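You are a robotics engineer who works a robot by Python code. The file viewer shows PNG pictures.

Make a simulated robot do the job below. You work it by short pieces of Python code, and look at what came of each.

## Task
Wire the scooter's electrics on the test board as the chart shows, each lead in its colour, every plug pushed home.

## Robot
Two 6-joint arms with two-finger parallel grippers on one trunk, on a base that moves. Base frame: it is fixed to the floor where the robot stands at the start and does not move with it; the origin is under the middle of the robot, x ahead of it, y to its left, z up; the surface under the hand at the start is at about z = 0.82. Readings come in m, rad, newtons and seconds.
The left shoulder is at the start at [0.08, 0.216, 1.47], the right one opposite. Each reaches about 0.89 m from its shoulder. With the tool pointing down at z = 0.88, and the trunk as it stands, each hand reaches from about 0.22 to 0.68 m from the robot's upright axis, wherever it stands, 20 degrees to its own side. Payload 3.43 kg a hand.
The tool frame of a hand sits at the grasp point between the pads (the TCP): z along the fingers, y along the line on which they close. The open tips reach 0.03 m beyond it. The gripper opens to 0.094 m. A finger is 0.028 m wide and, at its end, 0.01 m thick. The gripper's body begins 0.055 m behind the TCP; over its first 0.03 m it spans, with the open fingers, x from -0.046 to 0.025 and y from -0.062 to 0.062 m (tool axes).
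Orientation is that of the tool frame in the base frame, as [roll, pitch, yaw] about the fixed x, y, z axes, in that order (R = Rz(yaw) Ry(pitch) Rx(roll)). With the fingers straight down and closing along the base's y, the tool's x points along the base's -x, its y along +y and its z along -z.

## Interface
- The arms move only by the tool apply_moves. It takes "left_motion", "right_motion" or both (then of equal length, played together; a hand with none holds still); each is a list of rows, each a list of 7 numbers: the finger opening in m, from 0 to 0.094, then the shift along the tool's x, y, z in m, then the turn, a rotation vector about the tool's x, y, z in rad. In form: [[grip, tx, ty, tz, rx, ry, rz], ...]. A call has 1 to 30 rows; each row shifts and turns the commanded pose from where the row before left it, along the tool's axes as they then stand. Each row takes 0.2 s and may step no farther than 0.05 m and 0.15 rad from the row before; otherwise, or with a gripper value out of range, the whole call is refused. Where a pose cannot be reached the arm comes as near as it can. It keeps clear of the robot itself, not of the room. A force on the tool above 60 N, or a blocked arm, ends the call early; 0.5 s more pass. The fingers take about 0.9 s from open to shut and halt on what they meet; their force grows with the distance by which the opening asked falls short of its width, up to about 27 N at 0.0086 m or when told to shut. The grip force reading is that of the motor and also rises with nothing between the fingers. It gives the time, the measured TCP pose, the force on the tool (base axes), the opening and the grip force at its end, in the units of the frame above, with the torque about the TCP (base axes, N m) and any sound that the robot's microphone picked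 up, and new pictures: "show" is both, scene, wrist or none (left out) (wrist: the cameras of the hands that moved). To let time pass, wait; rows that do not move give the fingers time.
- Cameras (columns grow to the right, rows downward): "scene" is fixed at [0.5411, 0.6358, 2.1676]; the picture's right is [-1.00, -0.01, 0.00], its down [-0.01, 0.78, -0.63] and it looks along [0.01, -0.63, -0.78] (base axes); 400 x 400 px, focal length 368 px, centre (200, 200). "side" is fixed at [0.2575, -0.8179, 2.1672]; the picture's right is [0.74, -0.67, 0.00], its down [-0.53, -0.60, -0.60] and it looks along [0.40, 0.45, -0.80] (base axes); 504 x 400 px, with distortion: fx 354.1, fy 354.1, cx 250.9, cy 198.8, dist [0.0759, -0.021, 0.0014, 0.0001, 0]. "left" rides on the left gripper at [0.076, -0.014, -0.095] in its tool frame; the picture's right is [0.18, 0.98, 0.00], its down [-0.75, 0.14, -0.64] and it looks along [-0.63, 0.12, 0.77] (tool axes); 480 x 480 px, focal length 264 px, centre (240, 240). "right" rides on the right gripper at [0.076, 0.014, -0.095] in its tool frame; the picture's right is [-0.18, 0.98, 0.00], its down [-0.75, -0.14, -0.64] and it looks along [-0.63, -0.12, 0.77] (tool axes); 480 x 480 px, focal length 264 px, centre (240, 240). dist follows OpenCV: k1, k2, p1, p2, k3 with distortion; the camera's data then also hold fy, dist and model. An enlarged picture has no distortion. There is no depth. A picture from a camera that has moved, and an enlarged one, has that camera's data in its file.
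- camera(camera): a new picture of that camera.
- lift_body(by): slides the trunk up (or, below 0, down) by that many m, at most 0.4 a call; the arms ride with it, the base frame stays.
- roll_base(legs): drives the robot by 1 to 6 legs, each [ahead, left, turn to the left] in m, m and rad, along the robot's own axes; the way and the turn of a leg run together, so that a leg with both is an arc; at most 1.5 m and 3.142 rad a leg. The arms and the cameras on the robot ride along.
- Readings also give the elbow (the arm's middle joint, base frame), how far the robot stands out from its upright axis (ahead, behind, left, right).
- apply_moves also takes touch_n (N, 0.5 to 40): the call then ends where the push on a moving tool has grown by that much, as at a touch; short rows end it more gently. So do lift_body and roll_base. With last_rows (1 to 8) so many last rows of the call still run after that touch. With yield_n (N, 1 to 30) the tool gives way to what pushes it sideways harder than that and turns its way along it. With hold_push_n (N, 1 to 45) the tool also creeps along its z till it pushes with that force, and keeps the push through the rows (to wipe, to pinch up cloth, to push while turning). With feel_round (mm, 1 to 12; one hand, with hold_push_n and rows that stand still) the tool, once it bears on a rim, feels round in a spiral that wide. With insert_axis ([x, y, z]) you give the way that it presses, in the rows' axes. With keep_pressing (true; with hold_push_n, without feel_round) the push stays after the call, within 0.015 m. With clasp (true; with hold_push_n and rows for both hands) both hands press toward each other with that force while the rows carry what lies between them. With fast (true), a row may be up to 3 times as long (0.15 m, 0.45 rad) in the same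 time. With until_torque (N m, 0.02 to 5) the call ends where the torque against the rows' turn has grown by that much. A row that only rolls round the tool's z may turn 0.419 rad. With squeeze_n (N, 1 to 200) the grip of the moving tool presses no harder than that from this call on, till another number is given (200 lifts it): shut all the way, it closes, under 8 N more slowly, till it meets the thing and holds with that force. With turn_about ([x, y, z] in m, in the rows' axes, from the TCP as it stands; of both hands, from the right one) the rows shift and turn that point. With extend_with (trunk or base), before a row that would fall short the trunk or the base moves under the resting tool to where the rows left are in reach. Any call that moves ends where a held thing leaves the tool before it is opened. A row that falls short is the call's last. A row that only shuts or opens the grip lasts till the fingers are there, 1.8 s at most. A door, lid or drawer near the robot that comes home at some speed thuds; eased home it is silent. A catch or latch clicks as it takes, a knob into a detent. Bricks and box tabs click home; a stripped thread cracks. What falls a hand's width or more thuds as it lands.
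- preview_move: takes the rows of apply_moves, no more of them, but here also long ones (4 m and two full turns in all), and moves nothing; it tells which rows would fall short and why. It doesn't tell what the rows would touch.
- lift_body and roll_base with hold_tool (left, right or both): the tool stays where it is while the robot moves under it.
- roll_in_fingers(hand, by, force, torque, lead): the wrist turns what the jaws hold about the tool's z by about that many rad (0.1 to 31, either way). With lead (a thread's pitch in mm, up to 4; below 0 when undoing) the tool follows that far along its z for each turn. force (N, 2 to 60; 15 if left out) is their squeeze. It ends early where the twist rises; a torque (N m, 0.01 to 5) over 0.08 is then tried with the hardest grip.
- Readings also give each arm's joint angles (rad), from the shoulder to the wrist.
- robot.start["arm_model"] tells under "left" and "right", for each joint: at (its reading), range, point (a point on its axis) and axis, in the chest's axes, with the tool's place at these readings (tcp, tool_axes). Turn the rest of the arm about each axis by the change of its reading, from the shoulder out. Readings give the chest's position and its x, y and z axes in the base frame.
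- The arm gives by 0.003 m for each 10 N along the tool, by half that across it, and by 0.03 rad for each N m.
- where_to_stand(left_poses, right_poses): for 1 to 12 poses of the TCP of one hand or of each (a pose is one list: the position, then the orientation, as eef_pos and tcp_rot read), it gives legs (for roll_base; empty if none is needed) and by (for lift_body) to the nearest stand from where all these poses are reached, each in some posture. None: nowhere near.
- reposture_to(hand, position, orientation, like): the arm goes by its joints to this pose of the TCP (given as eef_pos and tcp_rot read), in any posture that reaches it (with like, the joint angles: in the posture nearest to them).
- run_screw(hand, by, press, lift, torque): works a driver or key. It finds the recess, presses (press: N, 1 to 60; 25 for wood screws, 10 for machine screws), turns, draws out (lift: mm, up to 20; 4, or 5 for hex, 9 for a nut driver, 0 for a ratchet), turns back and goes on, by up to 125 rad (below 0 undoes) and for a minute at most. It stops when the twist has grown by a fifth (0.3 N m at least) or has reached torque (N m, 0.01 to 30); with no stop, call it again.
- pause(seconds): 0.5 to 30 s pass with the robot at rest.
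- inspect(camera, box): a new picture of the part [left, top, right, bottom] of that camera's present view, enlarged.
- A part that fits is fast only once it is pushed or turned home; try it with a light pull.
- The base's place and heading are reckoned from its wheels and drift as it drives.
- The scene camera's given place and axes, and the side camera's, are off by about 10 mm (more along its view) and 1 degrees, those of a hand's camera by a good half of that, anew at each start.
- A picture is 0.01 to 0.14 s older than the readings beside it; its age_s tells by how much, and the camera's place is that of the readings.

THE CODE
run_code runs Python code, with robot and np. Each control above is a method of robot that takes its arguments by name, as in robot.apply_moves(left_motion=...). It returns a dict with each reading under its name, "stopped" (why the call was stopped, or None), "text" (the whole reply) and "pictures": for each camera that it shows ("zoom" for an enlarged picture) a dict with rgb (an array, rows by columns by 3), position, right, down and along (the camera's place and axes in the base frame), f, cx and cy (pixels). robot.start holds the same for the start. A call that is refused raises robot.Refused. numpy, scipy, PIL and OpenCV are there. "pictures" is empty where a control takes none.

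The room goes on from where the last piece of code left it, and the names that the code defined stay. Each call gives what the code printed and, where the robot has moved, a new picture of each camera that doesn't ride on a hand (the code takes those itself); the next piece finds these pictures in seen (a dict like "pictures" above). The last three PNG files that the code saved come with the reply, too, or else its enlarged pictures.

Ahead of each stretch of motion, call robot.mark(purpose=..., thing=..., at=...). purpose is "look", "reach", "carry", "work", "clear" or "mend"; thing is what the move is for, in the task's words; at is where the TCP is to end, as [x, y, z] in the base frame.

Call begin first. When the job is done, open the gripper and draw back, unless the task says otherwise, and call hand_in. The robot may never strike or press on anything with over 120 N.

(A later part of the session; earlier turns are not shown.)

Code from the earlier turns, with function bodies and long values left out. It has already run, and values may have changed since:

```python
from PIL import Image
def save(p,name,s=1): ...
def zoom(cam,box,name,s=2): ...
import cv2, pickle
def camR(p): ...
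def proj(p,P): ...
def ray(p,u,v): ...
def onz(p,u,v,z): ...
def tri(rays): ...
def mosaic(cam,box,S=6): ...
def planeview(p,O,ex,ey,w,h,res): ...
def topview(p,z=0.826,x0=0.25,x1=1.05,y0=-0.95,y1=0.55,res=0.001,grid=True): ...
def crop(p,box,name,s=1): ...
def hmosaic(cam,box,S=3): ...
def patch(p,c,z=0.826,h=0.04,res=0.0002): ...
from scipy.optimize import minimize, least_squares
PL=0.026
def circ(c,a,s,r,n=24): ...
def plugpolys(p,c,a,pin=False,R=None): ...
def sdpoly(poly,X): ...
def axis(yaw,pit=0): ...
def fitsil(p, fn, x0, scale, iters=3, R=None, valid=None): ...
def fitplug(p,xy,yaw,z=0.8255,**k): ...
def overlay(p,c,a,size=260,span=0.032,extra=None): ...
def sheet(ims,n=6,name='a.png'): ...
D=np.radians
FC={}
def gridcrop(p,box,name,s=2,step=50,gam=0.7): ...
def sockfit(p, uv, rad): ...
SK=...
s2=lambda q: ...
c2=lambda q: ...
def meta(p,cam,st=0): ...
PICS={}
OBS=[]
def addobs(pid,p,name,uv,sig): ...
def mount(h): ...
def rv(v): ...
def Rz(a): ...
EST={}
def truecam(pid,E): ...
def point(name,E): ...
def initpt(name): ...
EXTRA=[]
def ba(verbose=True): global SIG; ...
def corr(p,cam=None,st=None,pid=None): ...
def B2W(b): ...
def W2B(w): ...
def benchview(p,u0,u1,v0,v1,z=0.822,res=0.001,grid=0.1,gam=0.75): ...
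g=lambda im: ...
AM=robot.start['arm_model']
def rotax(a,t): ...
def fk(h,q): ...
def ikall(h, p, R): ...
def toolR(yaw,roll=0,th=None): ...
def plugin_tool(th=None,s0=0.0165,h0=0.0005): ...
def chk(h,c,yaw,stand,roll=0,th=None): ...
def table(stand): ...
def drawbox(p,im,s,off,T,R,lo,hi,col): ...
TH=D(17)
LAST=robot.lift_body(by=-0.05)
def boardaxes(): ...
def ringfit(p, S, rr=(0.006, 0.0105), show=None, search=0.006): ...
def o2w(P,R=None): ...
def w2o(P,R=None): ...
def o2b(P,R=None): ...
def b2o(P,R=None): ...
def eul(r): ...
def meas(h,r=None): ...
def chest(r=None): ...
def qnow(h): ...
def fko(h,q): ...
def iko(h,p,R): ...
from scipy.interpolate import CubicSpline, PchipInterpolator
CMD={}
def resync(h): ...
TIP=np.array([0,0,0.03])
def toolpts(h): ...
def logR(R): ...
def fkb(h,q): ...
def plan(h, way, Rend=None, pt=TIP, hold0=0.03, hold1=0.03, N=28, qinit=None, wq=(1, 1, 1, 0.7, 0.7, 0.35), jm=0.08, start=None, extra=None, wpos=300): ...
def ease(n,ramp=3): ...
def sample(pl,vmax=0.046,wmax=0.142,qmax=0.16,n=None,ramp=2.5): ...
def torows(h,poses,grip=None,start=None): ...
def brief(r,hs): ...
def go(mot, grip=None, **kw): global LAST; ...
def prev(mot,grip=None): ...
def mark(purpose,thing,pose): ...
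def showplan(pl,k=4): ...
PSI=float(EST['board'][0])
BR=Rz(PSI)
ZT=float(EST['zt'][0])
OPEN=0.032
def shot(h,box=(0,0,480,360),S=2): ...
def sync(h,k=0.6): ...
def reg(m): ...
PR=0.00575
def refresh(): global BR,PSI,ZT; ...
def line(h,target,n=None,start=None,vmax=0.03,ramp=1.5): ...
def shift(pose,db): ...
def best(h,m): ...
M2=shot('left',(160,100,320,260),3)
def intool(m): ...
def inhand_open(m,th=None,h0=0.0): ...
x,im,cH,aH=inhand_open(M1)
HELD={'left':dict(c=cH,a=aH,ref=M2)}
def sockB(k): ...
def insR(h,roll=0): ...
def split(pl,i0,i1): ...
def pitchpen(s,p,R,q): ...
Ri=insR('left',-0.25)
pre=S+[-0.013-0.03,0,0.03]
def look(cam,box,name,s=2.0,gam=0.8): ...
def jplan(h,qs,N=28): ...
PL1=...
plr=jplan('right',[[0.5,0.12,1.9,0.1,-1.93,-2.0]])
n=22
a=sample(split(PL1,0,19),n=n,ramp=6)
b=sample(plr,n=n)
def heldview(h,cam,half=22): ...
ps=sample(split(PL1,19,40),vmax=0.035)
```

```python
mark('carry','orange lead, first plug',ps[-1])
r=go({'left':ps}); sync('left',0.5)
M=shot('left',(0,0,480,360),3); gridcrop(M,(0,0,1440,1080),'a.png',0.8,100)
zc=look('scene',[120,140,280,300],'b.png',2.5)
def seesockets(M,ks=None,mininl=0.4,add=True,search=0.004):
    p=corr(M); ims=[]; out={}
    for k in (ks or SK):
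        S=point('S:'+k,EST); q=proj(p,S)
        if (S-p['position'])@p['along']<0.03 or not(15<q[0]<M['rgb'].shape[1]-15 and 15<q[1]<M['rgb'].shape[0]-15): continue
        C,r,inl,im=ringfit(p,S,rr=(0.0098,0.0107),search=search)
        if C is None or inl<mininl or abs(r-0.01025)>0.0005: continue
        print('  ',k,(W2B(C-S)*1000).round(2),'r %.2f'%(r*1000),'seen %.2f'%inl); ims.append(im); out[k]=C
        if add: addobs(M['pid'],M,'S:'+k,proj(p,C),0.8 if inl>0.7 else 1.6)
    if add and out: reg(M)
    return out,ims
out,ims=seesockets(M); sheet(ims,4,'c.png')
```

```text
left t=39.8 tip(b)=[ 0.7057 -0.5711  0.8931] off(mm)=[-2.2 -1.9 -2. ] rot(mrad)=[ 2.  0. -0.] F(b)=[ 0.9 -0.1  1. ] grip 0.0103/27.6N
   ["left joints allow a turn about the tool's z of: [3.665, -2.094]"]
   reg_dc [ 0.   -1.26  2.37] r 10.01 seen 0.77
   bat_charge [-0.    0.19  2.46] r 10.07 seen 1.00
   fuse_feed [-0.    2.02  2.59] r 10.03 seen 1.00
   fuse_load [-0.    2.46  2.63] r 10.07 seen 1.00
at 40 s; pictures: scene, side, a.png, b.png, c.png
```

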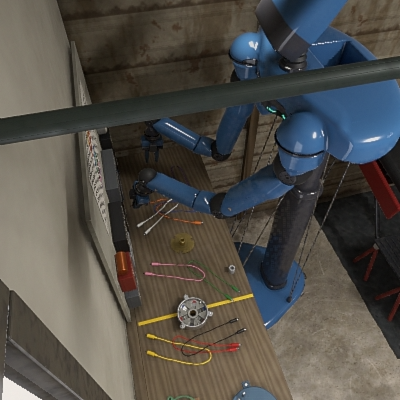

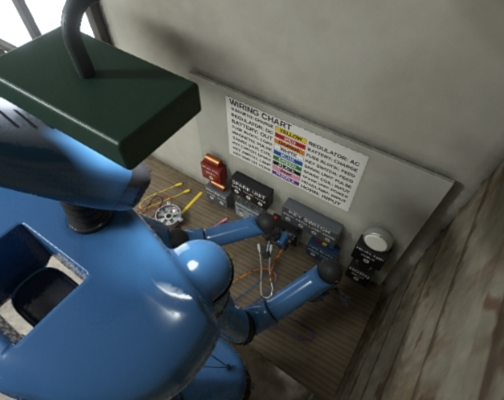

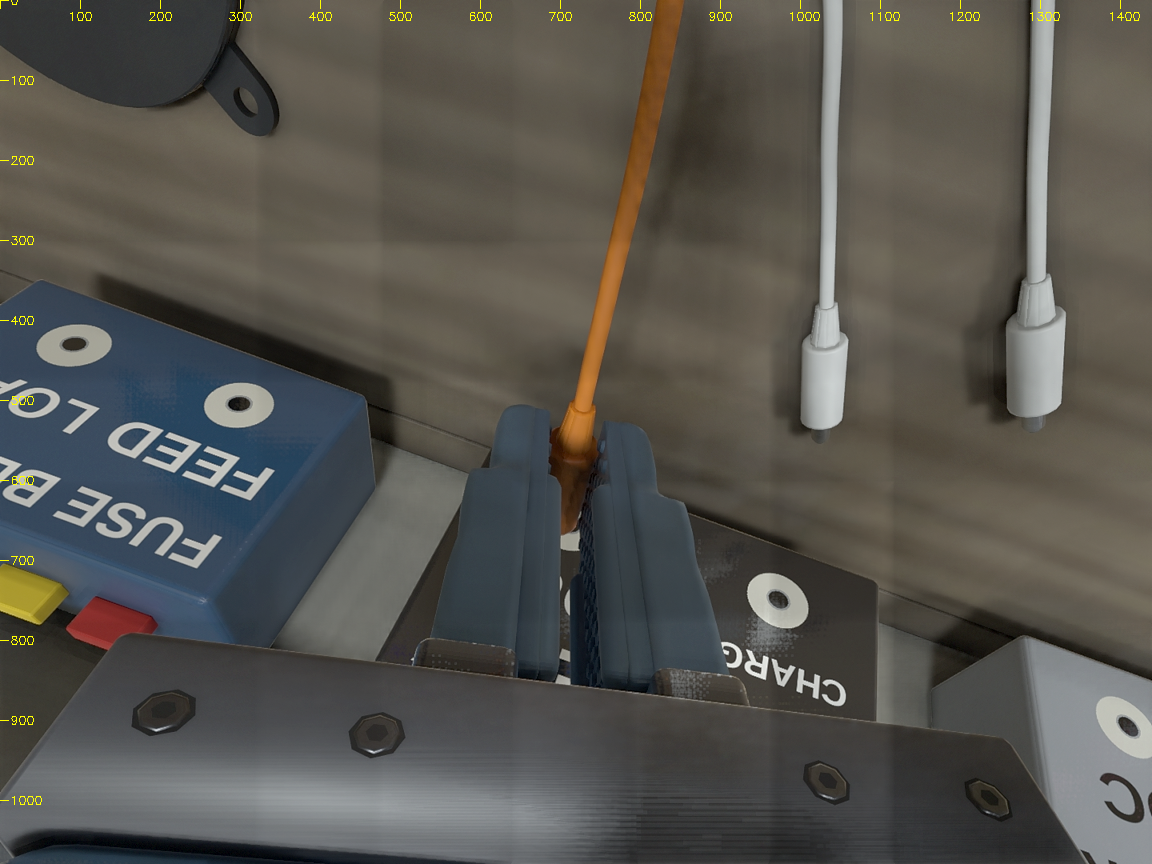

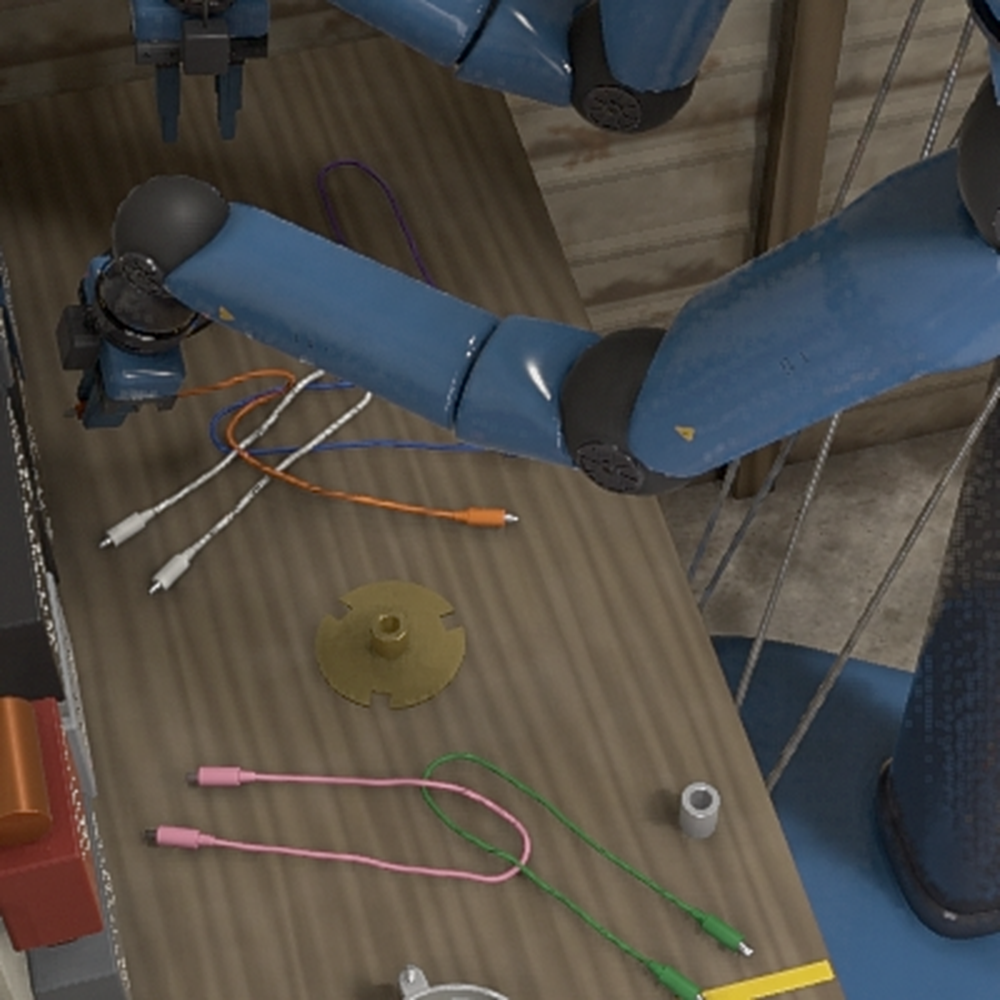

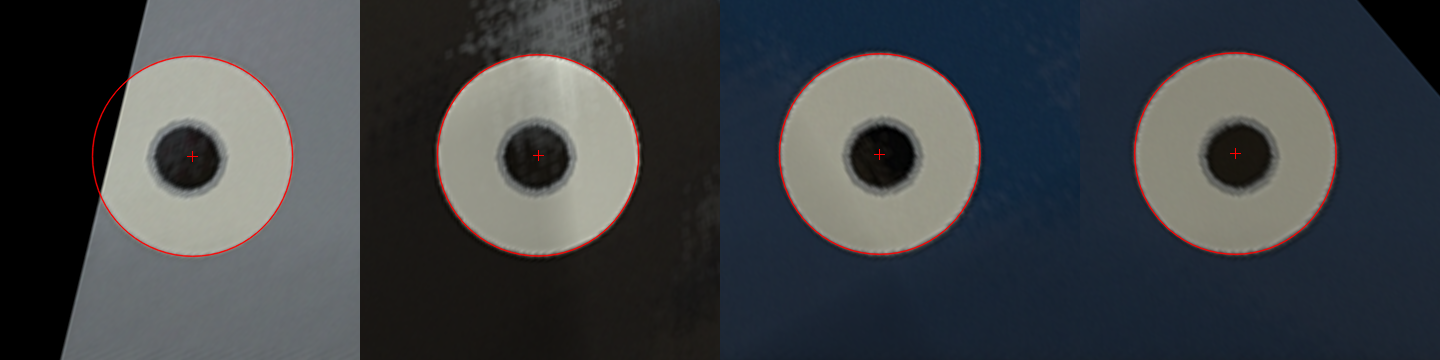

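```python
def seeplugs(M,ks,sig=1.5):
    p=corr(M); ims=[]
    for k in ks:
        P=point('P:'+k,EST); c,y=fitplug(p,P[:2],FC[k][1],z=P[2]); print('  ',k,(W2B(c-P)*1000).round(2),np.degrees(y-FC[k][1]).round(1)); addobs(M['pid'],M,'P:'+k,proj(p,c),sig); ims.append(overlay(p,c,axis(y),size=360))
    reg(M); return ims
ims=seeplugs(M,['white1','white2'])
EXTRA.append((['zt'],lambda E:(E['zt']-0.8196)/0.0006))
ba(); refresh(); print(EST['n:'+M['pid']]*1000)
def inview(M,h):
    # tool pose (bench frame) that belongs to this picture after the fit
    pos,R=truecam(M['pid'],EST); q=intool(M); Rt=R.T@camR(q); pt=pos-Rt@q['position']; return W2B(pt),BR.T@Rt
pt,Rt=inview(M,'left'); print('tool',pt,o2b(CMD['left'][0]),'plug',pt+Rt@cH,Rt@aH,'socket',sockB('bat_out'))
a=overlay(intool(M),cH,aH,size=360,span=0.025); b=overlay(intool(HELD['left']['ref']),cH,aH,size=360,span=0.025)
sheet(ims+[a,b],4,'a.png')
```

```text
white1 [2.72 0.54 0.  ] -0.2
   white2 [2.95 0.61 0.  ] 0.0
rms 0.45 prior 0.36 outl []
cam:scene [-2.4 -1.   7.9 -4.4 -6.3 -9.4] +- [2.8 2.6 1.7 1.7 1.9 1.7]
cam:side [-2.5 -2.4 -1.5  3.2  4.5  5.9] +- [2.6 2.9 2.  1.9 1.8 1.5]
cam:left [  0.3   4.1  -1.4  -2.4 -14.2   1.4] +- [0.4 0.6 0.7 3.9 2.4 1.3]
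cam:right [ 0.2 -3.6  4.8 -0.5 -5.4  2.5] +- [0.4 0.5 0.6 2.9 2.4 1.3]
board [257.4 753. ] +- [1.8 0.9]
zt [819.6] +- [0.5]
fing [13.8 47.7 29.8] +- [0.1 0.2 0.5]
rows [ 867.6 1018.5] +- [0.7 0.8]
st:0 [-0.  0.  0.] +- [0. 0. 0.]
st:1 [-0.1  1.3  3.5] +- [0.8 1.  1.7]
[-0.6332 -0.3746 -0.3028 -0.1887  0.6595 -0.1425]
tool [ 0.695  -0.5645  0.9199] [ 0.6972 -0.5635  0.9219] plug [ 0.7061 -0.5711  0.8937] [ 1.     -0.0011 -0.0007] socket [ 0.753  -0.569   0.8676]
at 40 s; pictures: a.png
```

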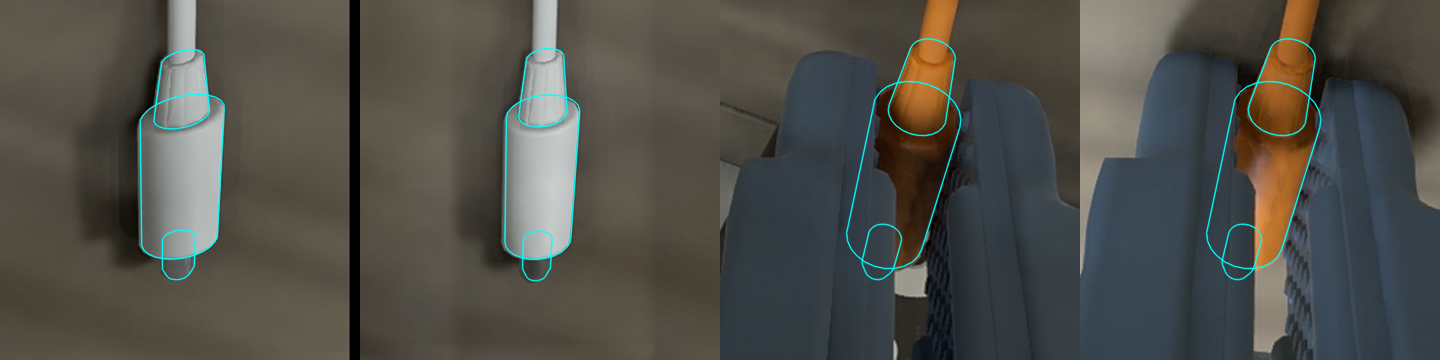

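```python
def inhand_closed(M,h,show=True):
    # refit along-axis and sideways seat of the held plug, using only the cone and what shows between the fingers
    H=HELD[h]; p=intool(M); ey=np.array([0,1.,0]); g=LAST[h+'_grip_width']/2+0.0005
    polys=[]
    for sg in(1,-1):
        for (y0,z1) in((g,0.0305),(g-0.002,0.008)):
            C=np.array([[x,sg*y,z] for x in(-0.0145,0.0145) for y in(y0,g+0.014) for z in(-0.03,z1)]); q=proj(p,C)
            polys.append(q[cv2.convexHull(q.astype(np.float32),returnPoints=False)[:,0]])
    near=polys[2:] if h=='left' else polys[:2]
    valid=lambda X:np.minimum.reduce([sdpoly(q,X) for q in near+([polys[1]] if h=='left' else [polys[3]])])>1.0
    fn=lambda x:(H['c']+H['a']*x[0]+ey*x[1],H['a'])
    x=fitsil(p,fn,[0,0],[0.0005,0.0005],valid=valid,iters=2); return x,overlay(p,*fn(x),size=480,span=0.022)
x,im=inhand_closed(M,'left'); x0,im0=inhand_closed(M2,'left'); print(x*1000,x0*1000); sheet([im,im0],2,'a.png')
def aim(M,h,k,gap,yoff=0.0):
    # commanded pose that puts the plug's shoulder 'gap' before the socket's face
    H=HELD[h]; pt,Rt=inview(M,h); pc,Rc=o2b(*CMD[h]); c=H['c']+[0,yoff,0]; a=Rt@H['a']
    dR=rv(np.cross(a,[1.,0,0])); want=sockB(k)-[PL/2+gap,0,0]; pn=want-dR@Rt@c
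    return b2o(pc+(pn-pt),dR@Rc)
YO=float(np.clip(x[1],-0.0007,0.0007))
T1=aim(M,'left','bat_out',0.013,YO); ps=line('left',T1,vmax=0.012); print(len(ps))
mark('carry','orange lead, first plug',T1)
r=go({'left':ps}); M=shot('left',(0,60,480,330),3); out,ims=seesockets(M); ba(False); refresh()
pt,Rt=inview(M,'left'); print('plug-socket (mm)',(pt+Rt@(cH+[0,YO,0])-sockB('bat_out'))*1000,Rt@aH)
gridcrop(M,(0,0,1440,810),'b.png',1,1000); Image.fromarray(heldview('left','side')).save('c.png')
```

```text
[-0.1207  0.1659] [ 0.0639 -0.1044]
4
 left t=40.9 tip(b)=[ 0.7269 -0.5677  0.8672] off(mm)=[ 0.1  0.9 -0.8] rot(mrad)=[ 1.  1. -1.] F(b)=[-0.1  0.   0.8] grip 0.0103/26.5N
   ["left joints allow a turn about the tool's z of: [3.665, -2.269]"]
   bat_charge [0.   1.34 0.93] r 10.11 seen 1.00
   fuse_feed [-0.    2.59  1.02] r 10.06 seen 1.00
plug-socket (mm) [-23.8131   0.9927   0.3986] [ 1.     -0.002  -0.0015]
at 41 s; pictures: scene, side, a.png, b.png, c.png
```

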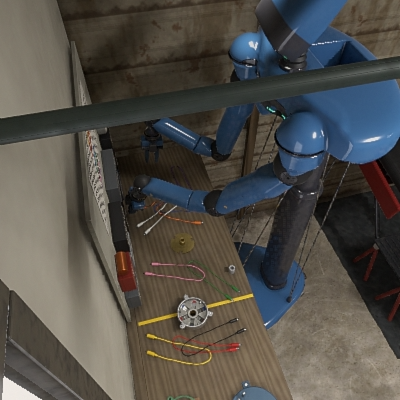

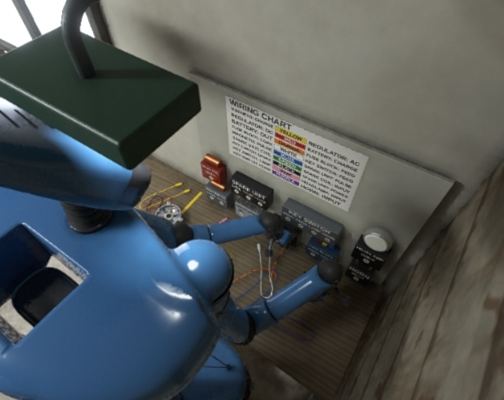

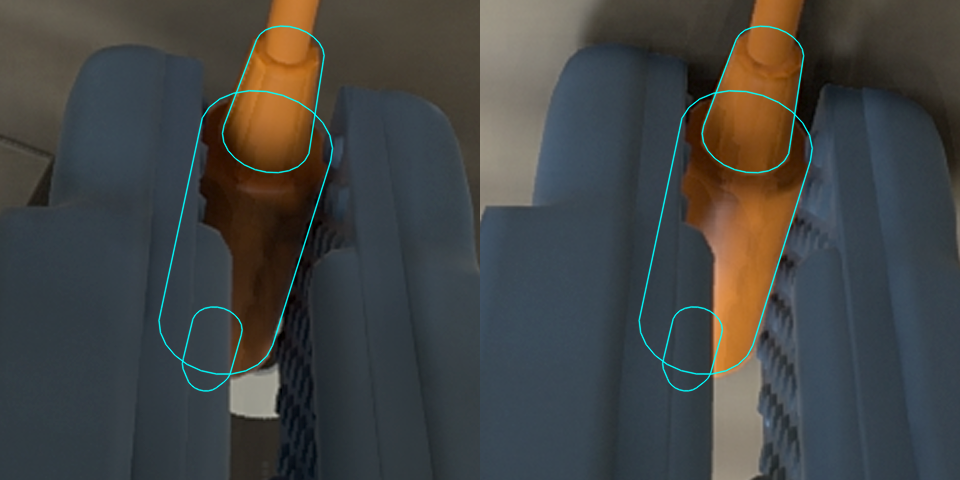

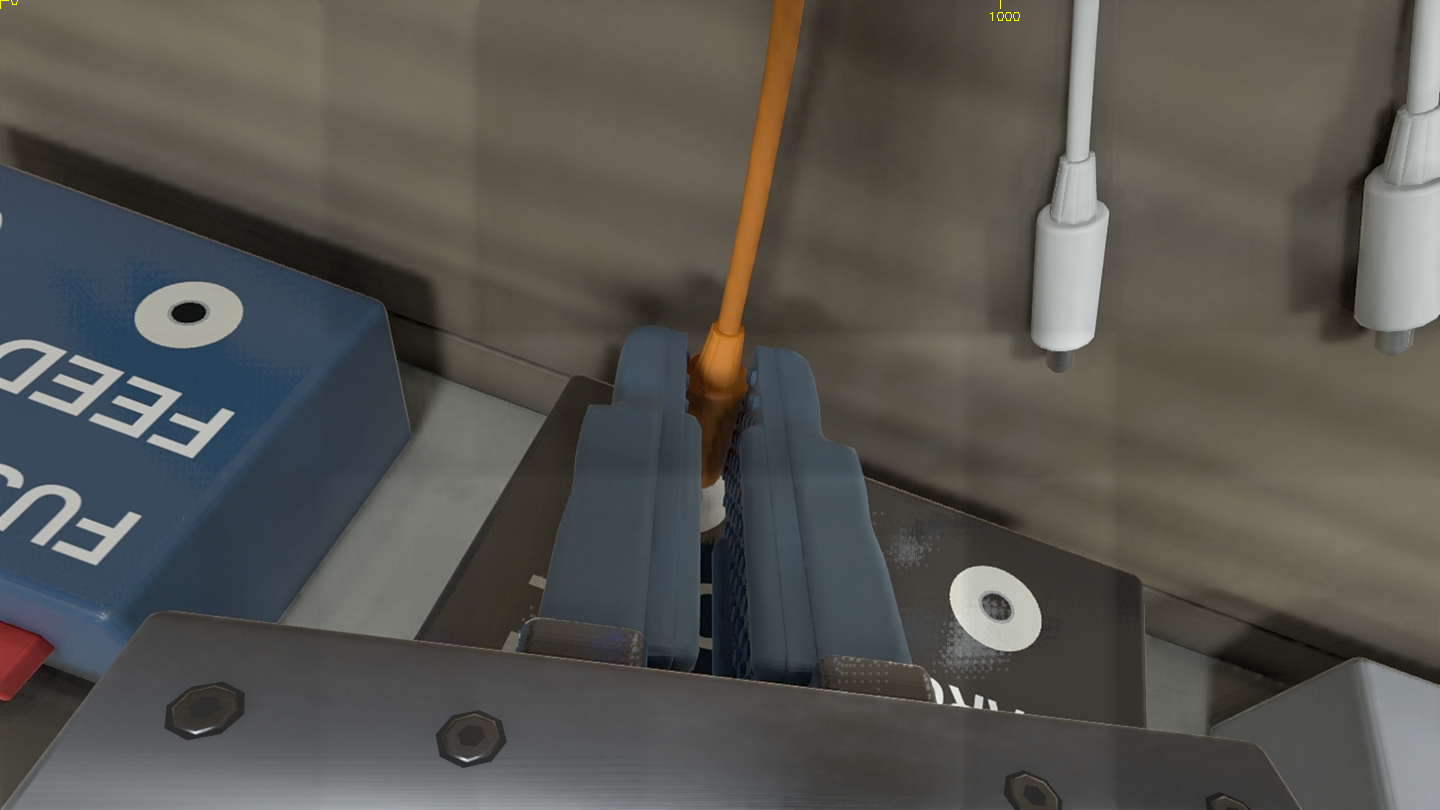

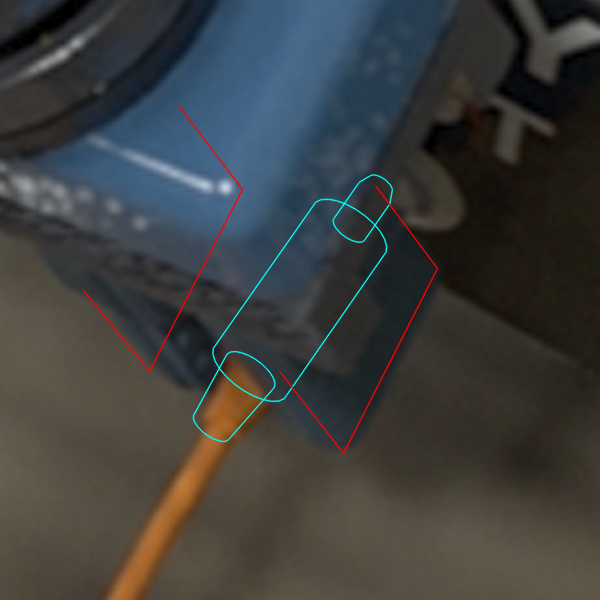

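```python
ba(); print(M['pid'],EST['n:'+M['pid']]*1000,SIG['n:'+M['pid']]*1000)
print('avg reading',o2b(best('left',M)[0]),'eef',o2b(meas('left')[0]),'fit',inview(M,'left')[0],'cmd',o2b(CMD['left'][0]),'fk',o2b(fko('left',qnow('left'))[0]))
print([ (o[0],o[1]) for o in OBS[-8:]], list(PICS))
pt,Rt=inview(M,'left'); print(pt+Rt@cH,sockB('bat_out'))
p=corr(M,pid=M['pid'])
for k in('white1','white2'):
    P=point('P:'+k,EST); c,y=fitplug(p,P[:2],FC[k][1],z=P[2]); print(k,W2B(c-P)*1000)
```

```text
rms 0.45 prior 0.4 outl []
cam:scene [-2.2 -0.9  8.5 -4.2 -6.1 -9.2] +- [2.8 2.6 1.7 1.7 1.9 1.7]
cam:side [-2.7 -2.5 -0.7  3.1  4.5  6.2] +- [2.6 2.9 1.9 1.9 1.8 1.5]
cam:left [  0.3   4.   -1.4  -2.3 -14.2   1.4] +- [0.4 0.6 0.6 3.8 2.4 1.2]
cam:right [ 0.  -3.7  4.8  0.1 -6.3  2.8] +- [0.4 0.5 0.6 2.8 2.3 1.3]
board [257.8 752.9] +- [1.8 0.9]
zt [819.7] +- [0.5]
fing [13.8 47.7 29.9] +- [0.1 0.2 0.4]
rows [ 867.7 1018.5] +- [0.7 0.8]
st:0 [-0.  0.  0.] +- [0. 0. 0.]
st:1 [-0.2  1.2  3.3] +- [0.8 1.  1.7]
l8 [-0.2363 -0.9786 -0.1692 -0.4577  0.1724 -0.7286] [0.4162 0.4172 0.4077 1.079  1.1547 1.1041]
avg reading [ 0.7185 -0.5604  0.8945] eef [ 0.7178 -0.5611  0.895 ] fit [ 0.718  -0.5614  0.8943] cmd [ 0.7177 -0.562   0.8958] fk [ 0.717  -0.5616  0.8953]
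[('l7', 'S:reg_dc'), ('l7', 'S:bat_charge'), ('l7', 'S:fuse_feed'), ('l7', 'S:fuse_load'), ('l7', 'P:white1'), ('l7', 'P:white2'), ('l8', 'S:bat_charge'), ('l8', 'S:fuse_feed')] ['scene', 'side', 'r0', 'l0', 'r1', 'l1', 'l2', 'l7', 'l8']
[ 0.7291 -0.5681  0.8681] [ 0.7529 -0.5689  0.8677]
white1 [0.0274 0.0483 0.    ]
white2 [0.4726 0.0636 0.    ]
at 41 s; pictures: none, as the robot has not moved
```

```python
T2=aim(M,'left','bat_out',0.0095,YO); print(o2b(T2[0])-o2b(CMD['left'][0]))
ps=[T2]+[shift(T2,[0.0015*i,0,0]) for i in range(1,5)]
mark('work','orange lead, first plug into BATTERY: OUT',ps[-1])
r=go({'left':ps},touch_n=6.0); print(r['left_wrist_torque'])
def where(h,k,box=(0,60,480,330),S=3,add=False):
    # plug against socket, from a new hand picture (pose fitted to the neighbouring sockets only)
    M=shot(h,box,S); p=corr(M); out,ims=seesockets(M,[s for s in SK if s!=k and s not in DONE],add=False)
    q=intool(M); obs=[(point('S:'+s,EST),proj(p,C)) for s,C in out.items()]
    def cam(x):
        z=dict(p); R=camR(p)@rv(x[3:]).T; z.update(position=p['position']+x[:3],right=R[0],down=R[1],along=R[2]); return z
    f=lambda x:np.concatenate([x/[7e-4,7e-4,7e-4,1.2e-3,1.2e-3,1.2e-3]]+[(proj(cam(x),P)-uv)/(0.4*S) for P,uv in obs])
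    x=least_squares(f,np.zeros(6),x_scale=1e-3).x; z=cam(x); Rt=camR(z).T@camR(q); pt=z['position']-Rt@q['position']
    M['tool']=(W2B(pt),BR.T@Rt); return M
DONE=set()
M=where('left','bat_out'); x,im=inhand_closed(M,'left'); pt,Rt=M['tool']
print('slip',x*1000,'plug-socket',(pt+Rt@(cH+aH*x[0]+[0,x[1],0])-sockB('bat_out'))*1000); Image.fromarray(im).save('a.png')
```

```text
[ 0.0013 -0.001  -0.0004]
 left t=42.7 tip(b)=[ 0.7298 -0.5685  0.8678] off(mm)=[-3.9  1.6  0.2] rot(mrad)=[ 1.  2. -3.] F(b)=[-1.5  0.4  0.3] grip 0.0103/26.8N
   ["left joints allow a turn about the tool's z of: [3.665, -2.269]", "stopped in row 5 (left hand): the force on the tool changed by as much as was asked; the commanded pose now lies on the row's line, as far along as the tool got"]
[0.02, 0.07, 0.03]
   bat_charge [0.   0.48 0.68] r 10.17 seen 1.00
   fuse_feed [0.   0.2  0.59] r 10.15 seen 1.00
slip [-0.0497  0.1893] plug-socket [-20.6354   0.6687   0.0572]
at 43 s; pictures: scene, side, a.png
```

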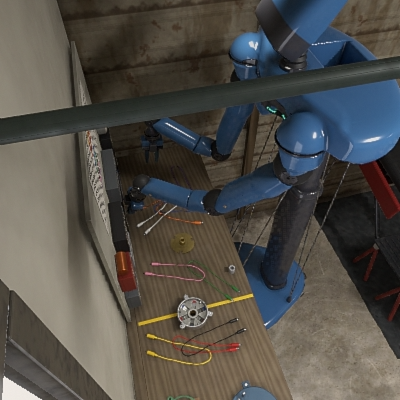

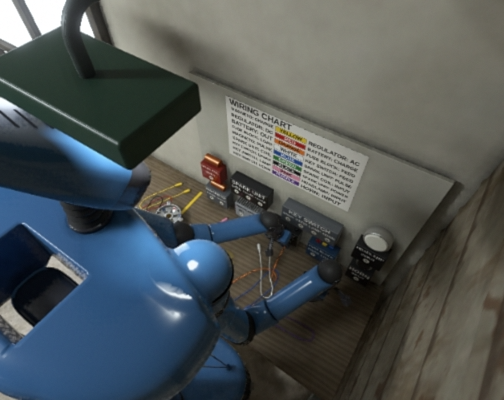

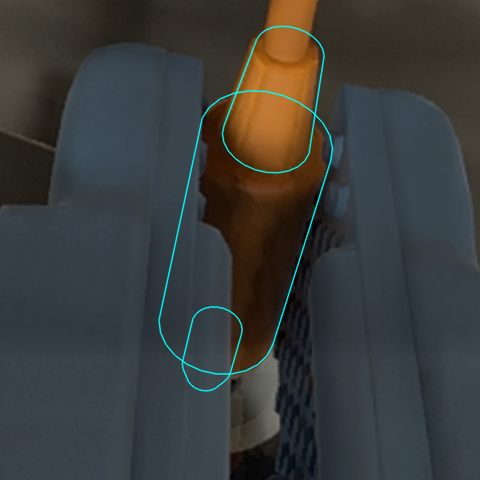

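```python
T=shift(CMD['left'],[0.001,-0.0005,0]); ps=[T]+[shift(T,[0.0015*i,0,0]) for i in range(1,8)]
mark('work','orange lead, first plug into BATTERY: OUT',ps[-1])
r=go({'left':ps},touch_n=16.0); print(r['left_wrist_torque'])
def status(h,k):
    M=where(h,k); x,im=inhand_closed(M,h); pt,Rt=M['tool']; H=HELD[h]
    d=(pt+Rt@(H['c']+H['a']*x[0]+[0,x[1],0])-sockB(k))*1000+[13,0,0]
    print('slip',(x*1000).round(2),'shoulder-socket (mm)',d.round(2)); return M,im,d
M,im,d=status('left','bat_out'); Image.fromarray(im).save('a.png')
```

```text
left t=44.8 tip(b)=[ 0.7367 -0.5686  0.8672] off(mm)=[-4.2  0.4 -0.5] rot(mrad)=[ 3. 12. -2.] F(b)=[-10.1   2.4  -0.7] grip 0.0103/27.2N
   ["left joints allow a turn about the tool's z of: [3.665, -2.269]", 'heard: snap']
[-0.02, 0.26, 0.05]
   bat_charge [0.   0.58 0.09] r 10.15 seen 1.00
   fuse_feed [0.   0.75 0.09] r 10.14 seen 1.00
slip [-0.08 -0.06] shoulder-socket (mm) [-0.93  0.51  0.27]
at 45 s; pictures: scene, side, a.png
```

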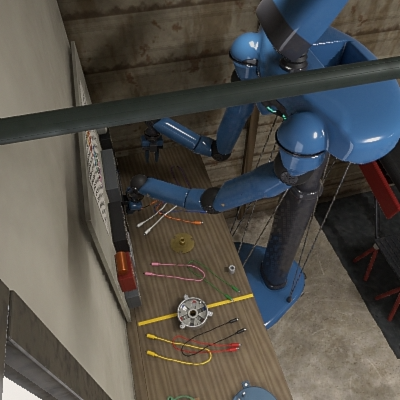

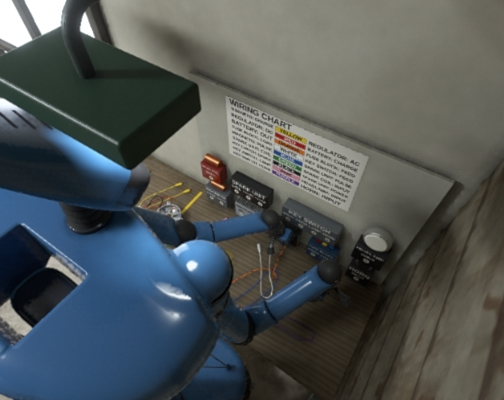

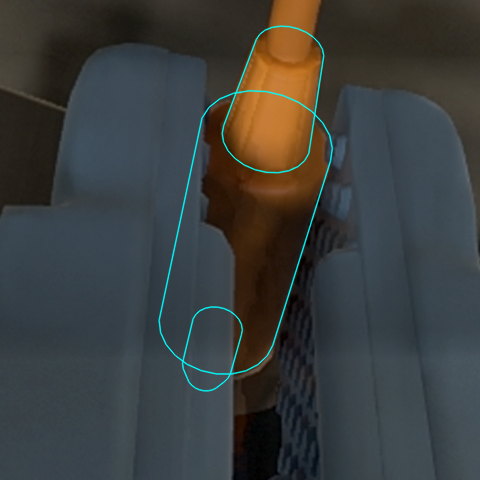

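```python
T=shift(CMD['left'],[0.002,0,0])
r=go({'left':[T,T,T]}); M,im,d=status('left','bat_out')
T=shift(T,[-0.0075,0.0003,0]); mark('work','orange lead, first plug: light pull',T)
r=go({'left':line('left',T,n=3)+[T,T]}); M,im2,d=status('left','bat_out'); sheet([im,im2],2,'a.png')
```

```text
left t=45.4 tip(b)=[ 0.7368 -0.5685  0.8672] off(mm)=[-6.1  0.4 -0.4] rot(mrad)=[ 6. 13. -1.] F(b)=[-13.7   3.8   1.4] grip 0.0103/26.6N
   ["left joints allow a turn about the tool's z of: [3.665, -2.269]"]
   bat_charge [ 0.    0.55 -0.02] r 10.17 seen 1.00
   fuse_feed [ 0.    0.59 -0.09] r 10.12 seen 1.00
slip [-0.08 -0.07] shoulder-socket (mm) [-0.98  0.36  0.39]
 left t=46.5 tip(b)=[ 0.7367 -0.5687  0.8669] off(mm)=[ 1.   0.  -0.9] rot(mrad)=[-1.  1.  2.] F(b)=[-0.3  2.8  0. ] grip 0.0103/26.6N
   ["left joints allow a turn about the tool's z of: [3.665, -2.269]"]
   bat_charge [ 0.    0.45 -0.16] r 10.16 seen 1.00
   fuse_feed [ 0.    0.26 -0.12] r 10.15 seen 1.00
slip [ 0.07 -0.06] shoulder-socket (mm) [-0.8   0.45  0.09]
at 47 s; pictures: scene, side, a.png
```

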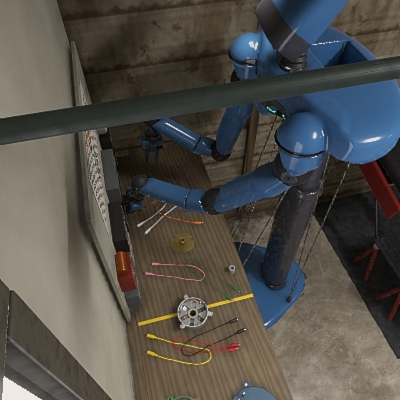

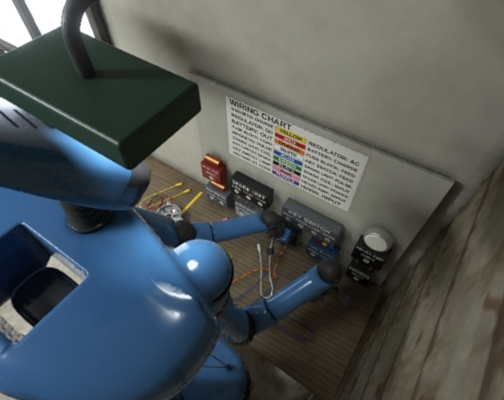

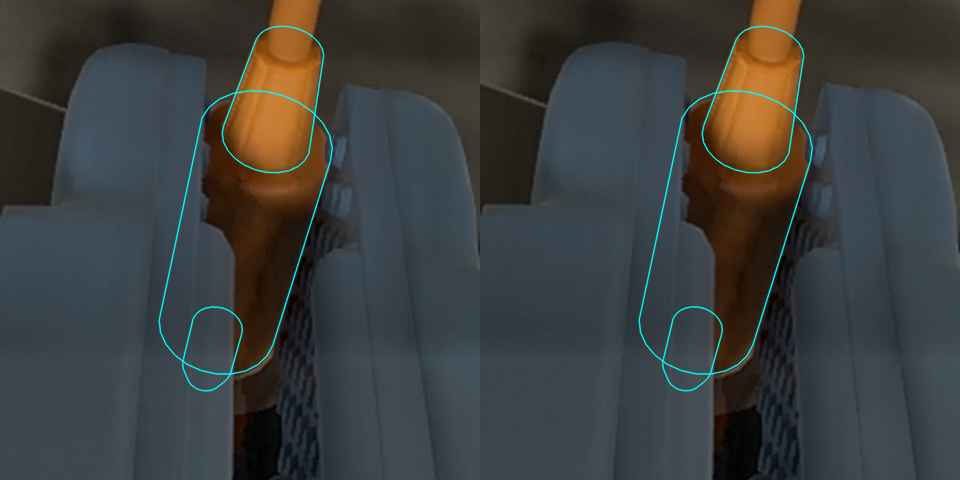

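```python
T=shift(CMD['left'],[-0.002,0.0005,0])
r=go({'left':[T,T,T]}); M,im2,d=status('left','bat_out')
zc=look('scene',[140,180,240,250],'a.png',2.5)
P=onz(zc,0,0,ZT+PR)
Image.fromarray(benchview(zc,0.36,0.62,-0.62,-0.32,res=0.0004,grid=0.05)).save('b.png')
```

```text
left t=47.2 tip(b)=[ 0.7367 -0.5686  0.8668] off(mm)=[ 2.8 -0.4 -1. ] rot(mrad)=[-1. -4.  5.] F(b)=[ 5.5  0.9 -2. ] grip 0.0103/27.2N
   ["left joints allow a turn about the tool's z of: [3.665, -2.269]"]
   bat_charge [0.   0.31 0.86] r 10.14 seen 1.00
   fuse_feed [0.   1.08 1.08] r 10.07 seen 1.00
slip [-0.09 -0.06] shoulder-socket (mm) [-1.08  0.3   0.14]
at 47 s; pictures: scene, side, a.png, b.png
```

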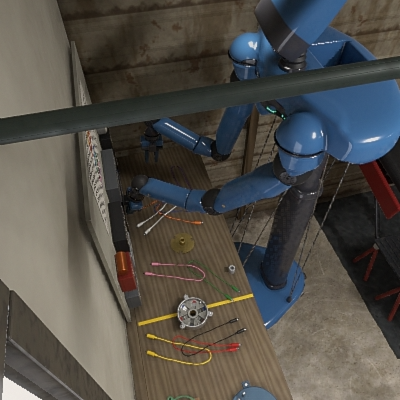

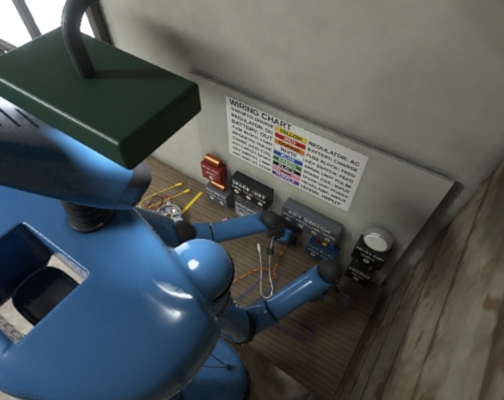

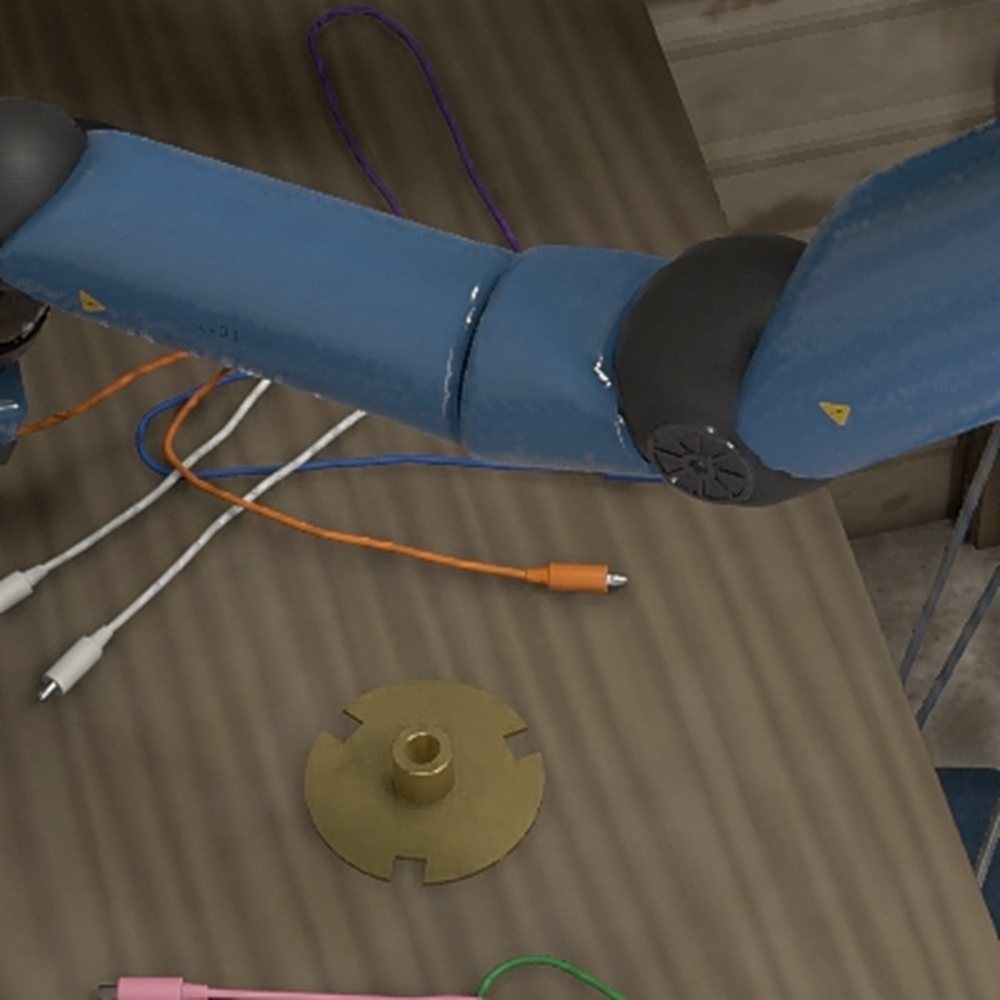

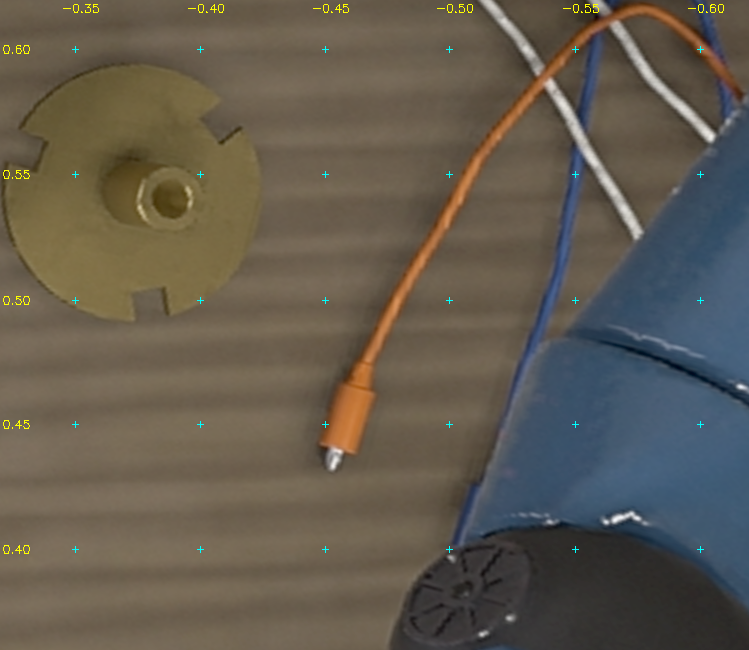

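```python
DONE.add('bat_out')
def findplug(z,b,yaw):
    c,y=fitplug(z,B2W([b[0],b[1],0])[:2],yaw+PSI,z=ZT+PR); return W2B(c),y-PSI,overlay(z,c,axis(y),size=360)
cB,yB,im=findplug(zc,(0.452,-0.459),D(162)); print(cB,np.degrees(yB))
def segd(a,b,c,d):
    t=np.linspace(0,1,12)[:,None]; return np.linalg.norm((a+(b-a)*t)[:,None]-(c+(d-c)*t)[None],axis=2).min()
def caps(h,pose):
    q=iko(h,*pose)[0]; p,R,A,P=fko(h,q); t,_=mount(h)
    return [(P[1],P[2],0.06),(P[2],P[4],0.048),(P[4],p-R[:,2]*0.08,0.045),(p+R@[0,0.04,-0.075],p+R@[0,-0.04,-0.075],0.04),(p+R@[0,0,-0.05],p+R@TIP,0.025),(p+R@[0,0,-0.12],p+R@t,0.022)]
def armgap(a,b):
    out=[]
    for pa,pb in zip(a,b):
        A,B=caps('left',pa),caps('right',pb); out.append(min(segd(x[0],x[1],y[0],y[1])-x[2]-y[2] for x in A for y in B))
    return np.round(out,2)
def both(a,b,da=0,db=0):
    a=[CMD['left']]*da+list(a); b=[CMD['right']]*db+list(b); n=max(len(a),len(b))
    return a+[a[-1]]*(n-len(a)), b+[b[-1]]*(n-len(b))
def leave(h,way,Rend,**k):
    p,R=o2b(*CMD[h]); tip=p+R@TIP
    return plan(h,[tip-R[:,2]*0.03,tip-R[:,2]*0.05+[-0.02,0,0]]+way,Rend,hold0=0.04,hold1=0,**k)
pl=leave('left',[[0.66,-0.45,0.99],[0.64,-0.1,1.0],[0.66,0.05,0.97]],toolR(D(-15),0,D(12))); showplan(pl,7)
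CT,AT=plugin_tool(s0=0.0162,h0=0.0)
pr=plan('right',[[0.52,-0.62,0.94],[0.47,-0.48,0.91],cB+[0.004,0,0.04]],toolR(yB),pt=CT,hold0=0,hold1=0.01,jm=0.06); showplan(pr,7)
a,b=both(sample(pl),sample(pr),1,9); print(len(a),armgap(a,b)); prev({'left':a,'right':b})
```

```text
[ 0.4538 -0.4572  0.8254] 161.69543898352276
plan left: len 0.71 err 0.000 jm 0.08 end q [ 0.58  0.29  1.78  0.16 -1.92 -0.75]
   tip [ 0.734 -0.568  0.868] z [ 0.29 -0.24 -0.93] x [-0.96 -0.07 -0.28] q [-0.66  0.58  0.95 -0.   -1.15  0.72] elb [ 0.42 -0.31  1.14]
   tip [ 0.664 -0.476  0.983] z [ 0.07 -0.34 -0.94] x [-0.98  0.14 -0.13] q [-0.49  0.36  1.68  0.27 -1.79  0.44] elb [ 0.39 -0.25  1.09]
   tip [ 0.647 -0.3    0.997] z [ 0.16 -0.35 -0.92] x [-0.95  0.21 -0.25] q [-0.11  0.13  2.04  0.35 -1.93  0.05] elb [ 0.33 -0.18  1.07]
   tip [ 0.64  -0.123  1.   ] z [ 0.32 -0.19 -0.93] x [-0.92  0.18 -0.35] q [ 0.3   0.05  2.15  0.29 -1.93 -0.35] elb [ 0.3  -0.15  1.06]
   tip [0.66 0.05 0.97] z [ 0.2  -0.05 -0.98] x [-0.94  0.25 -0.21] q [ 0.58  0.29  1.78  0.16 -1.92 -0.75] elb [ 0.36 -0.1   1.08]
Traceback (most recent call last):
  File "code45", line 24, in <module>
    pr=plan('right',[[0.52,-0.62,0.94],[0.47,-0.48,0.91],cB+[0.004,0,0.04]],toolR(yB),pt=CT,hold0=0,hold1=0.01,jm=0.06); showplan(pr,7)
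  File "code24", line 27, in plan
    assert np.minimum(q1-lim[:,0],lim[:,1]-q1).min()>0.005,('joint limit',q1)
           ^^^^^^^^^^^^^^^^^^^^^^^^^^^^^^^^^^^^^^^^^^^^^^^
AssertionError: ('joint limit', array([-0.413 , -0.1078,  1.8996,  0.2115, -2.0102, -2.3638]))
at 47 s; pictures: none, as the robot has not moved
```

```python
def margin(h,pose):
    q,rm=iko(h,*pose); lim=AM[h]['lim']
    return -1 if q is None else np.minimum(q-lim[:,0],lim[:,1]-q).min()
def hover(h,c,y,dz=0.035,th=None,need=0.06):
    th=TH if th is None else th; ct=plugin_tool(th,s0=0.0162,h0=0.0)[0]; P=c-axis(y)*0.004+[0,0,dz]
    for t in np.arange(th,-0.2,-0.01):
        R=toolR(y,0,t)
        if margin(h,b2o(P-R@ct,R))>need: return P,R,ct
    raise Exception('no hover')
P,R,ct=hover('right',cB,yB)
print('grasp margin',margin('right',b2o(cB-toolR(yB)@ct,toolR(yB))))
pr=plan('right',[[0.52,-0.62,0.93],[0.475,-0.49,0.90],P],R,pt=ct,hold0=0,hold1=0.01,jm=0.06); showplan(pr,7)
a,b=both(sample(pl),sample(pr),1,9); print(len(a),armgap(a,b)); pv=prev({'left':a,'right':b})
if armgap(a,b).min()>0.03 and 'every row' in pv['text']:
    mark('clear','orange lead, first plug',a[-1])
    r=go({'left':a[:1]},grip={'left':OPEN})
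    mark('reach','orange lead, second plug',b[-1])
    r=go({'left':a[1:],'right':b[1:]}); sync('left'); sync('right')
    M=shot('right',(0,0,480,360),3); gridcrop(M,(0,0,1440,1080),'a.png',0.7,100)
    zs=look('side',[250,195,334,261],'b.png',2)
```

```text
grasp margin 0.12077843789698872
plan right: len 0.37 err 0.000 jm 0.05 end q [-0.45 -0.15  1.94  0.16 -1.95 -2.35]
   tip [ 0.592 -0.782  0.936] z [ 0.12  0.04 -0.99] x [-0.05 -1.   -0.04] q [ 0.5   0.12  1.91  0.1  -1.93 -2.  ] elb [ 0.3  -0.64  1.06]
   tip [ 0.553 -0.699  0.934] z [ 0.11  0.03 -0.99] x [ 0.23 -0.97 -0.  ] q [ 0.32 -0.07  2.12  0.07 -1.95 -2.12] elb [ 0.24 -0.6   1.06]
   tip [ 0.518 -0.613  0.928] z [ 0.08  0.07 -0.99] x [ 0.54 -0.84 -0.02] q [ 0.09 -0.2   2.22  0.09 -1.95 -2.22] elb [ 0.2  -0.6   1.06]
   tip [ 0.491 -0.525  0.912] z [-0.01  0.14 -0.99] x [ 0.81 -0.57 -0.09] q [-0.18 -0.23  2.19  0.15 -1.95 -2.31] elb [ 0.19 -0.61  1.06]
   tip [ 0.46  -0.459  0.859] z [-0.2   0.07 -0.98] x [ 0.93 -0.31 -0.22] q [-0.45 -0.15  1.94  0.16 -1.95 -2.35] elb [ 0.22 -0.61  1.06]
21 [0.15 0.15 0.15 0.15 0.18 0.21 0.24 0.28 0.31 0.31 0.31 0.31 0.31 0.31 0.31 0.31 0.31 0.31 0.3  0.28 0.28]
preview: every row is in reach
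 left t=49.0 tip(b)=[ 0.7369 -0.5684  0.8673] off(mm)=[ 3.2 -0.2 -0.5] rot(mrad)=[-1.  1.  4.] F(b)=[-1.  -1.2 -0.2] grip 0.0327/0.0N
   ["left joints allow a turn about the tool's z of: [3.665, -2.269]"]
 left t=53.6 tip(b)=[0.6596 0.0474 0.9687] off(mm)=[-0.5 -2.6 -1.3] rot(mrad)=[ 1. -3.  0.] F(b)=[ 0.4  0.4 -0.3] grip 0.0327/0.1N
 right t=53.6 tip(b)=[ 0.4587 -0.4591  0.8592] off(mm)=[-1.8  0.4  0.2] rot(mrad)=[-4. -3. -1.] F(b)=[-0.7  0.4  0. ] grip 0.0321/0.0N
   ["left joints allow a turn about the tool's z of: [2.269, -3.665]", "right joints allow a turn about the tool's z of: [5.236, -0.524]"]
at 54 s; pictures: scene, side, a.png, b.png
```

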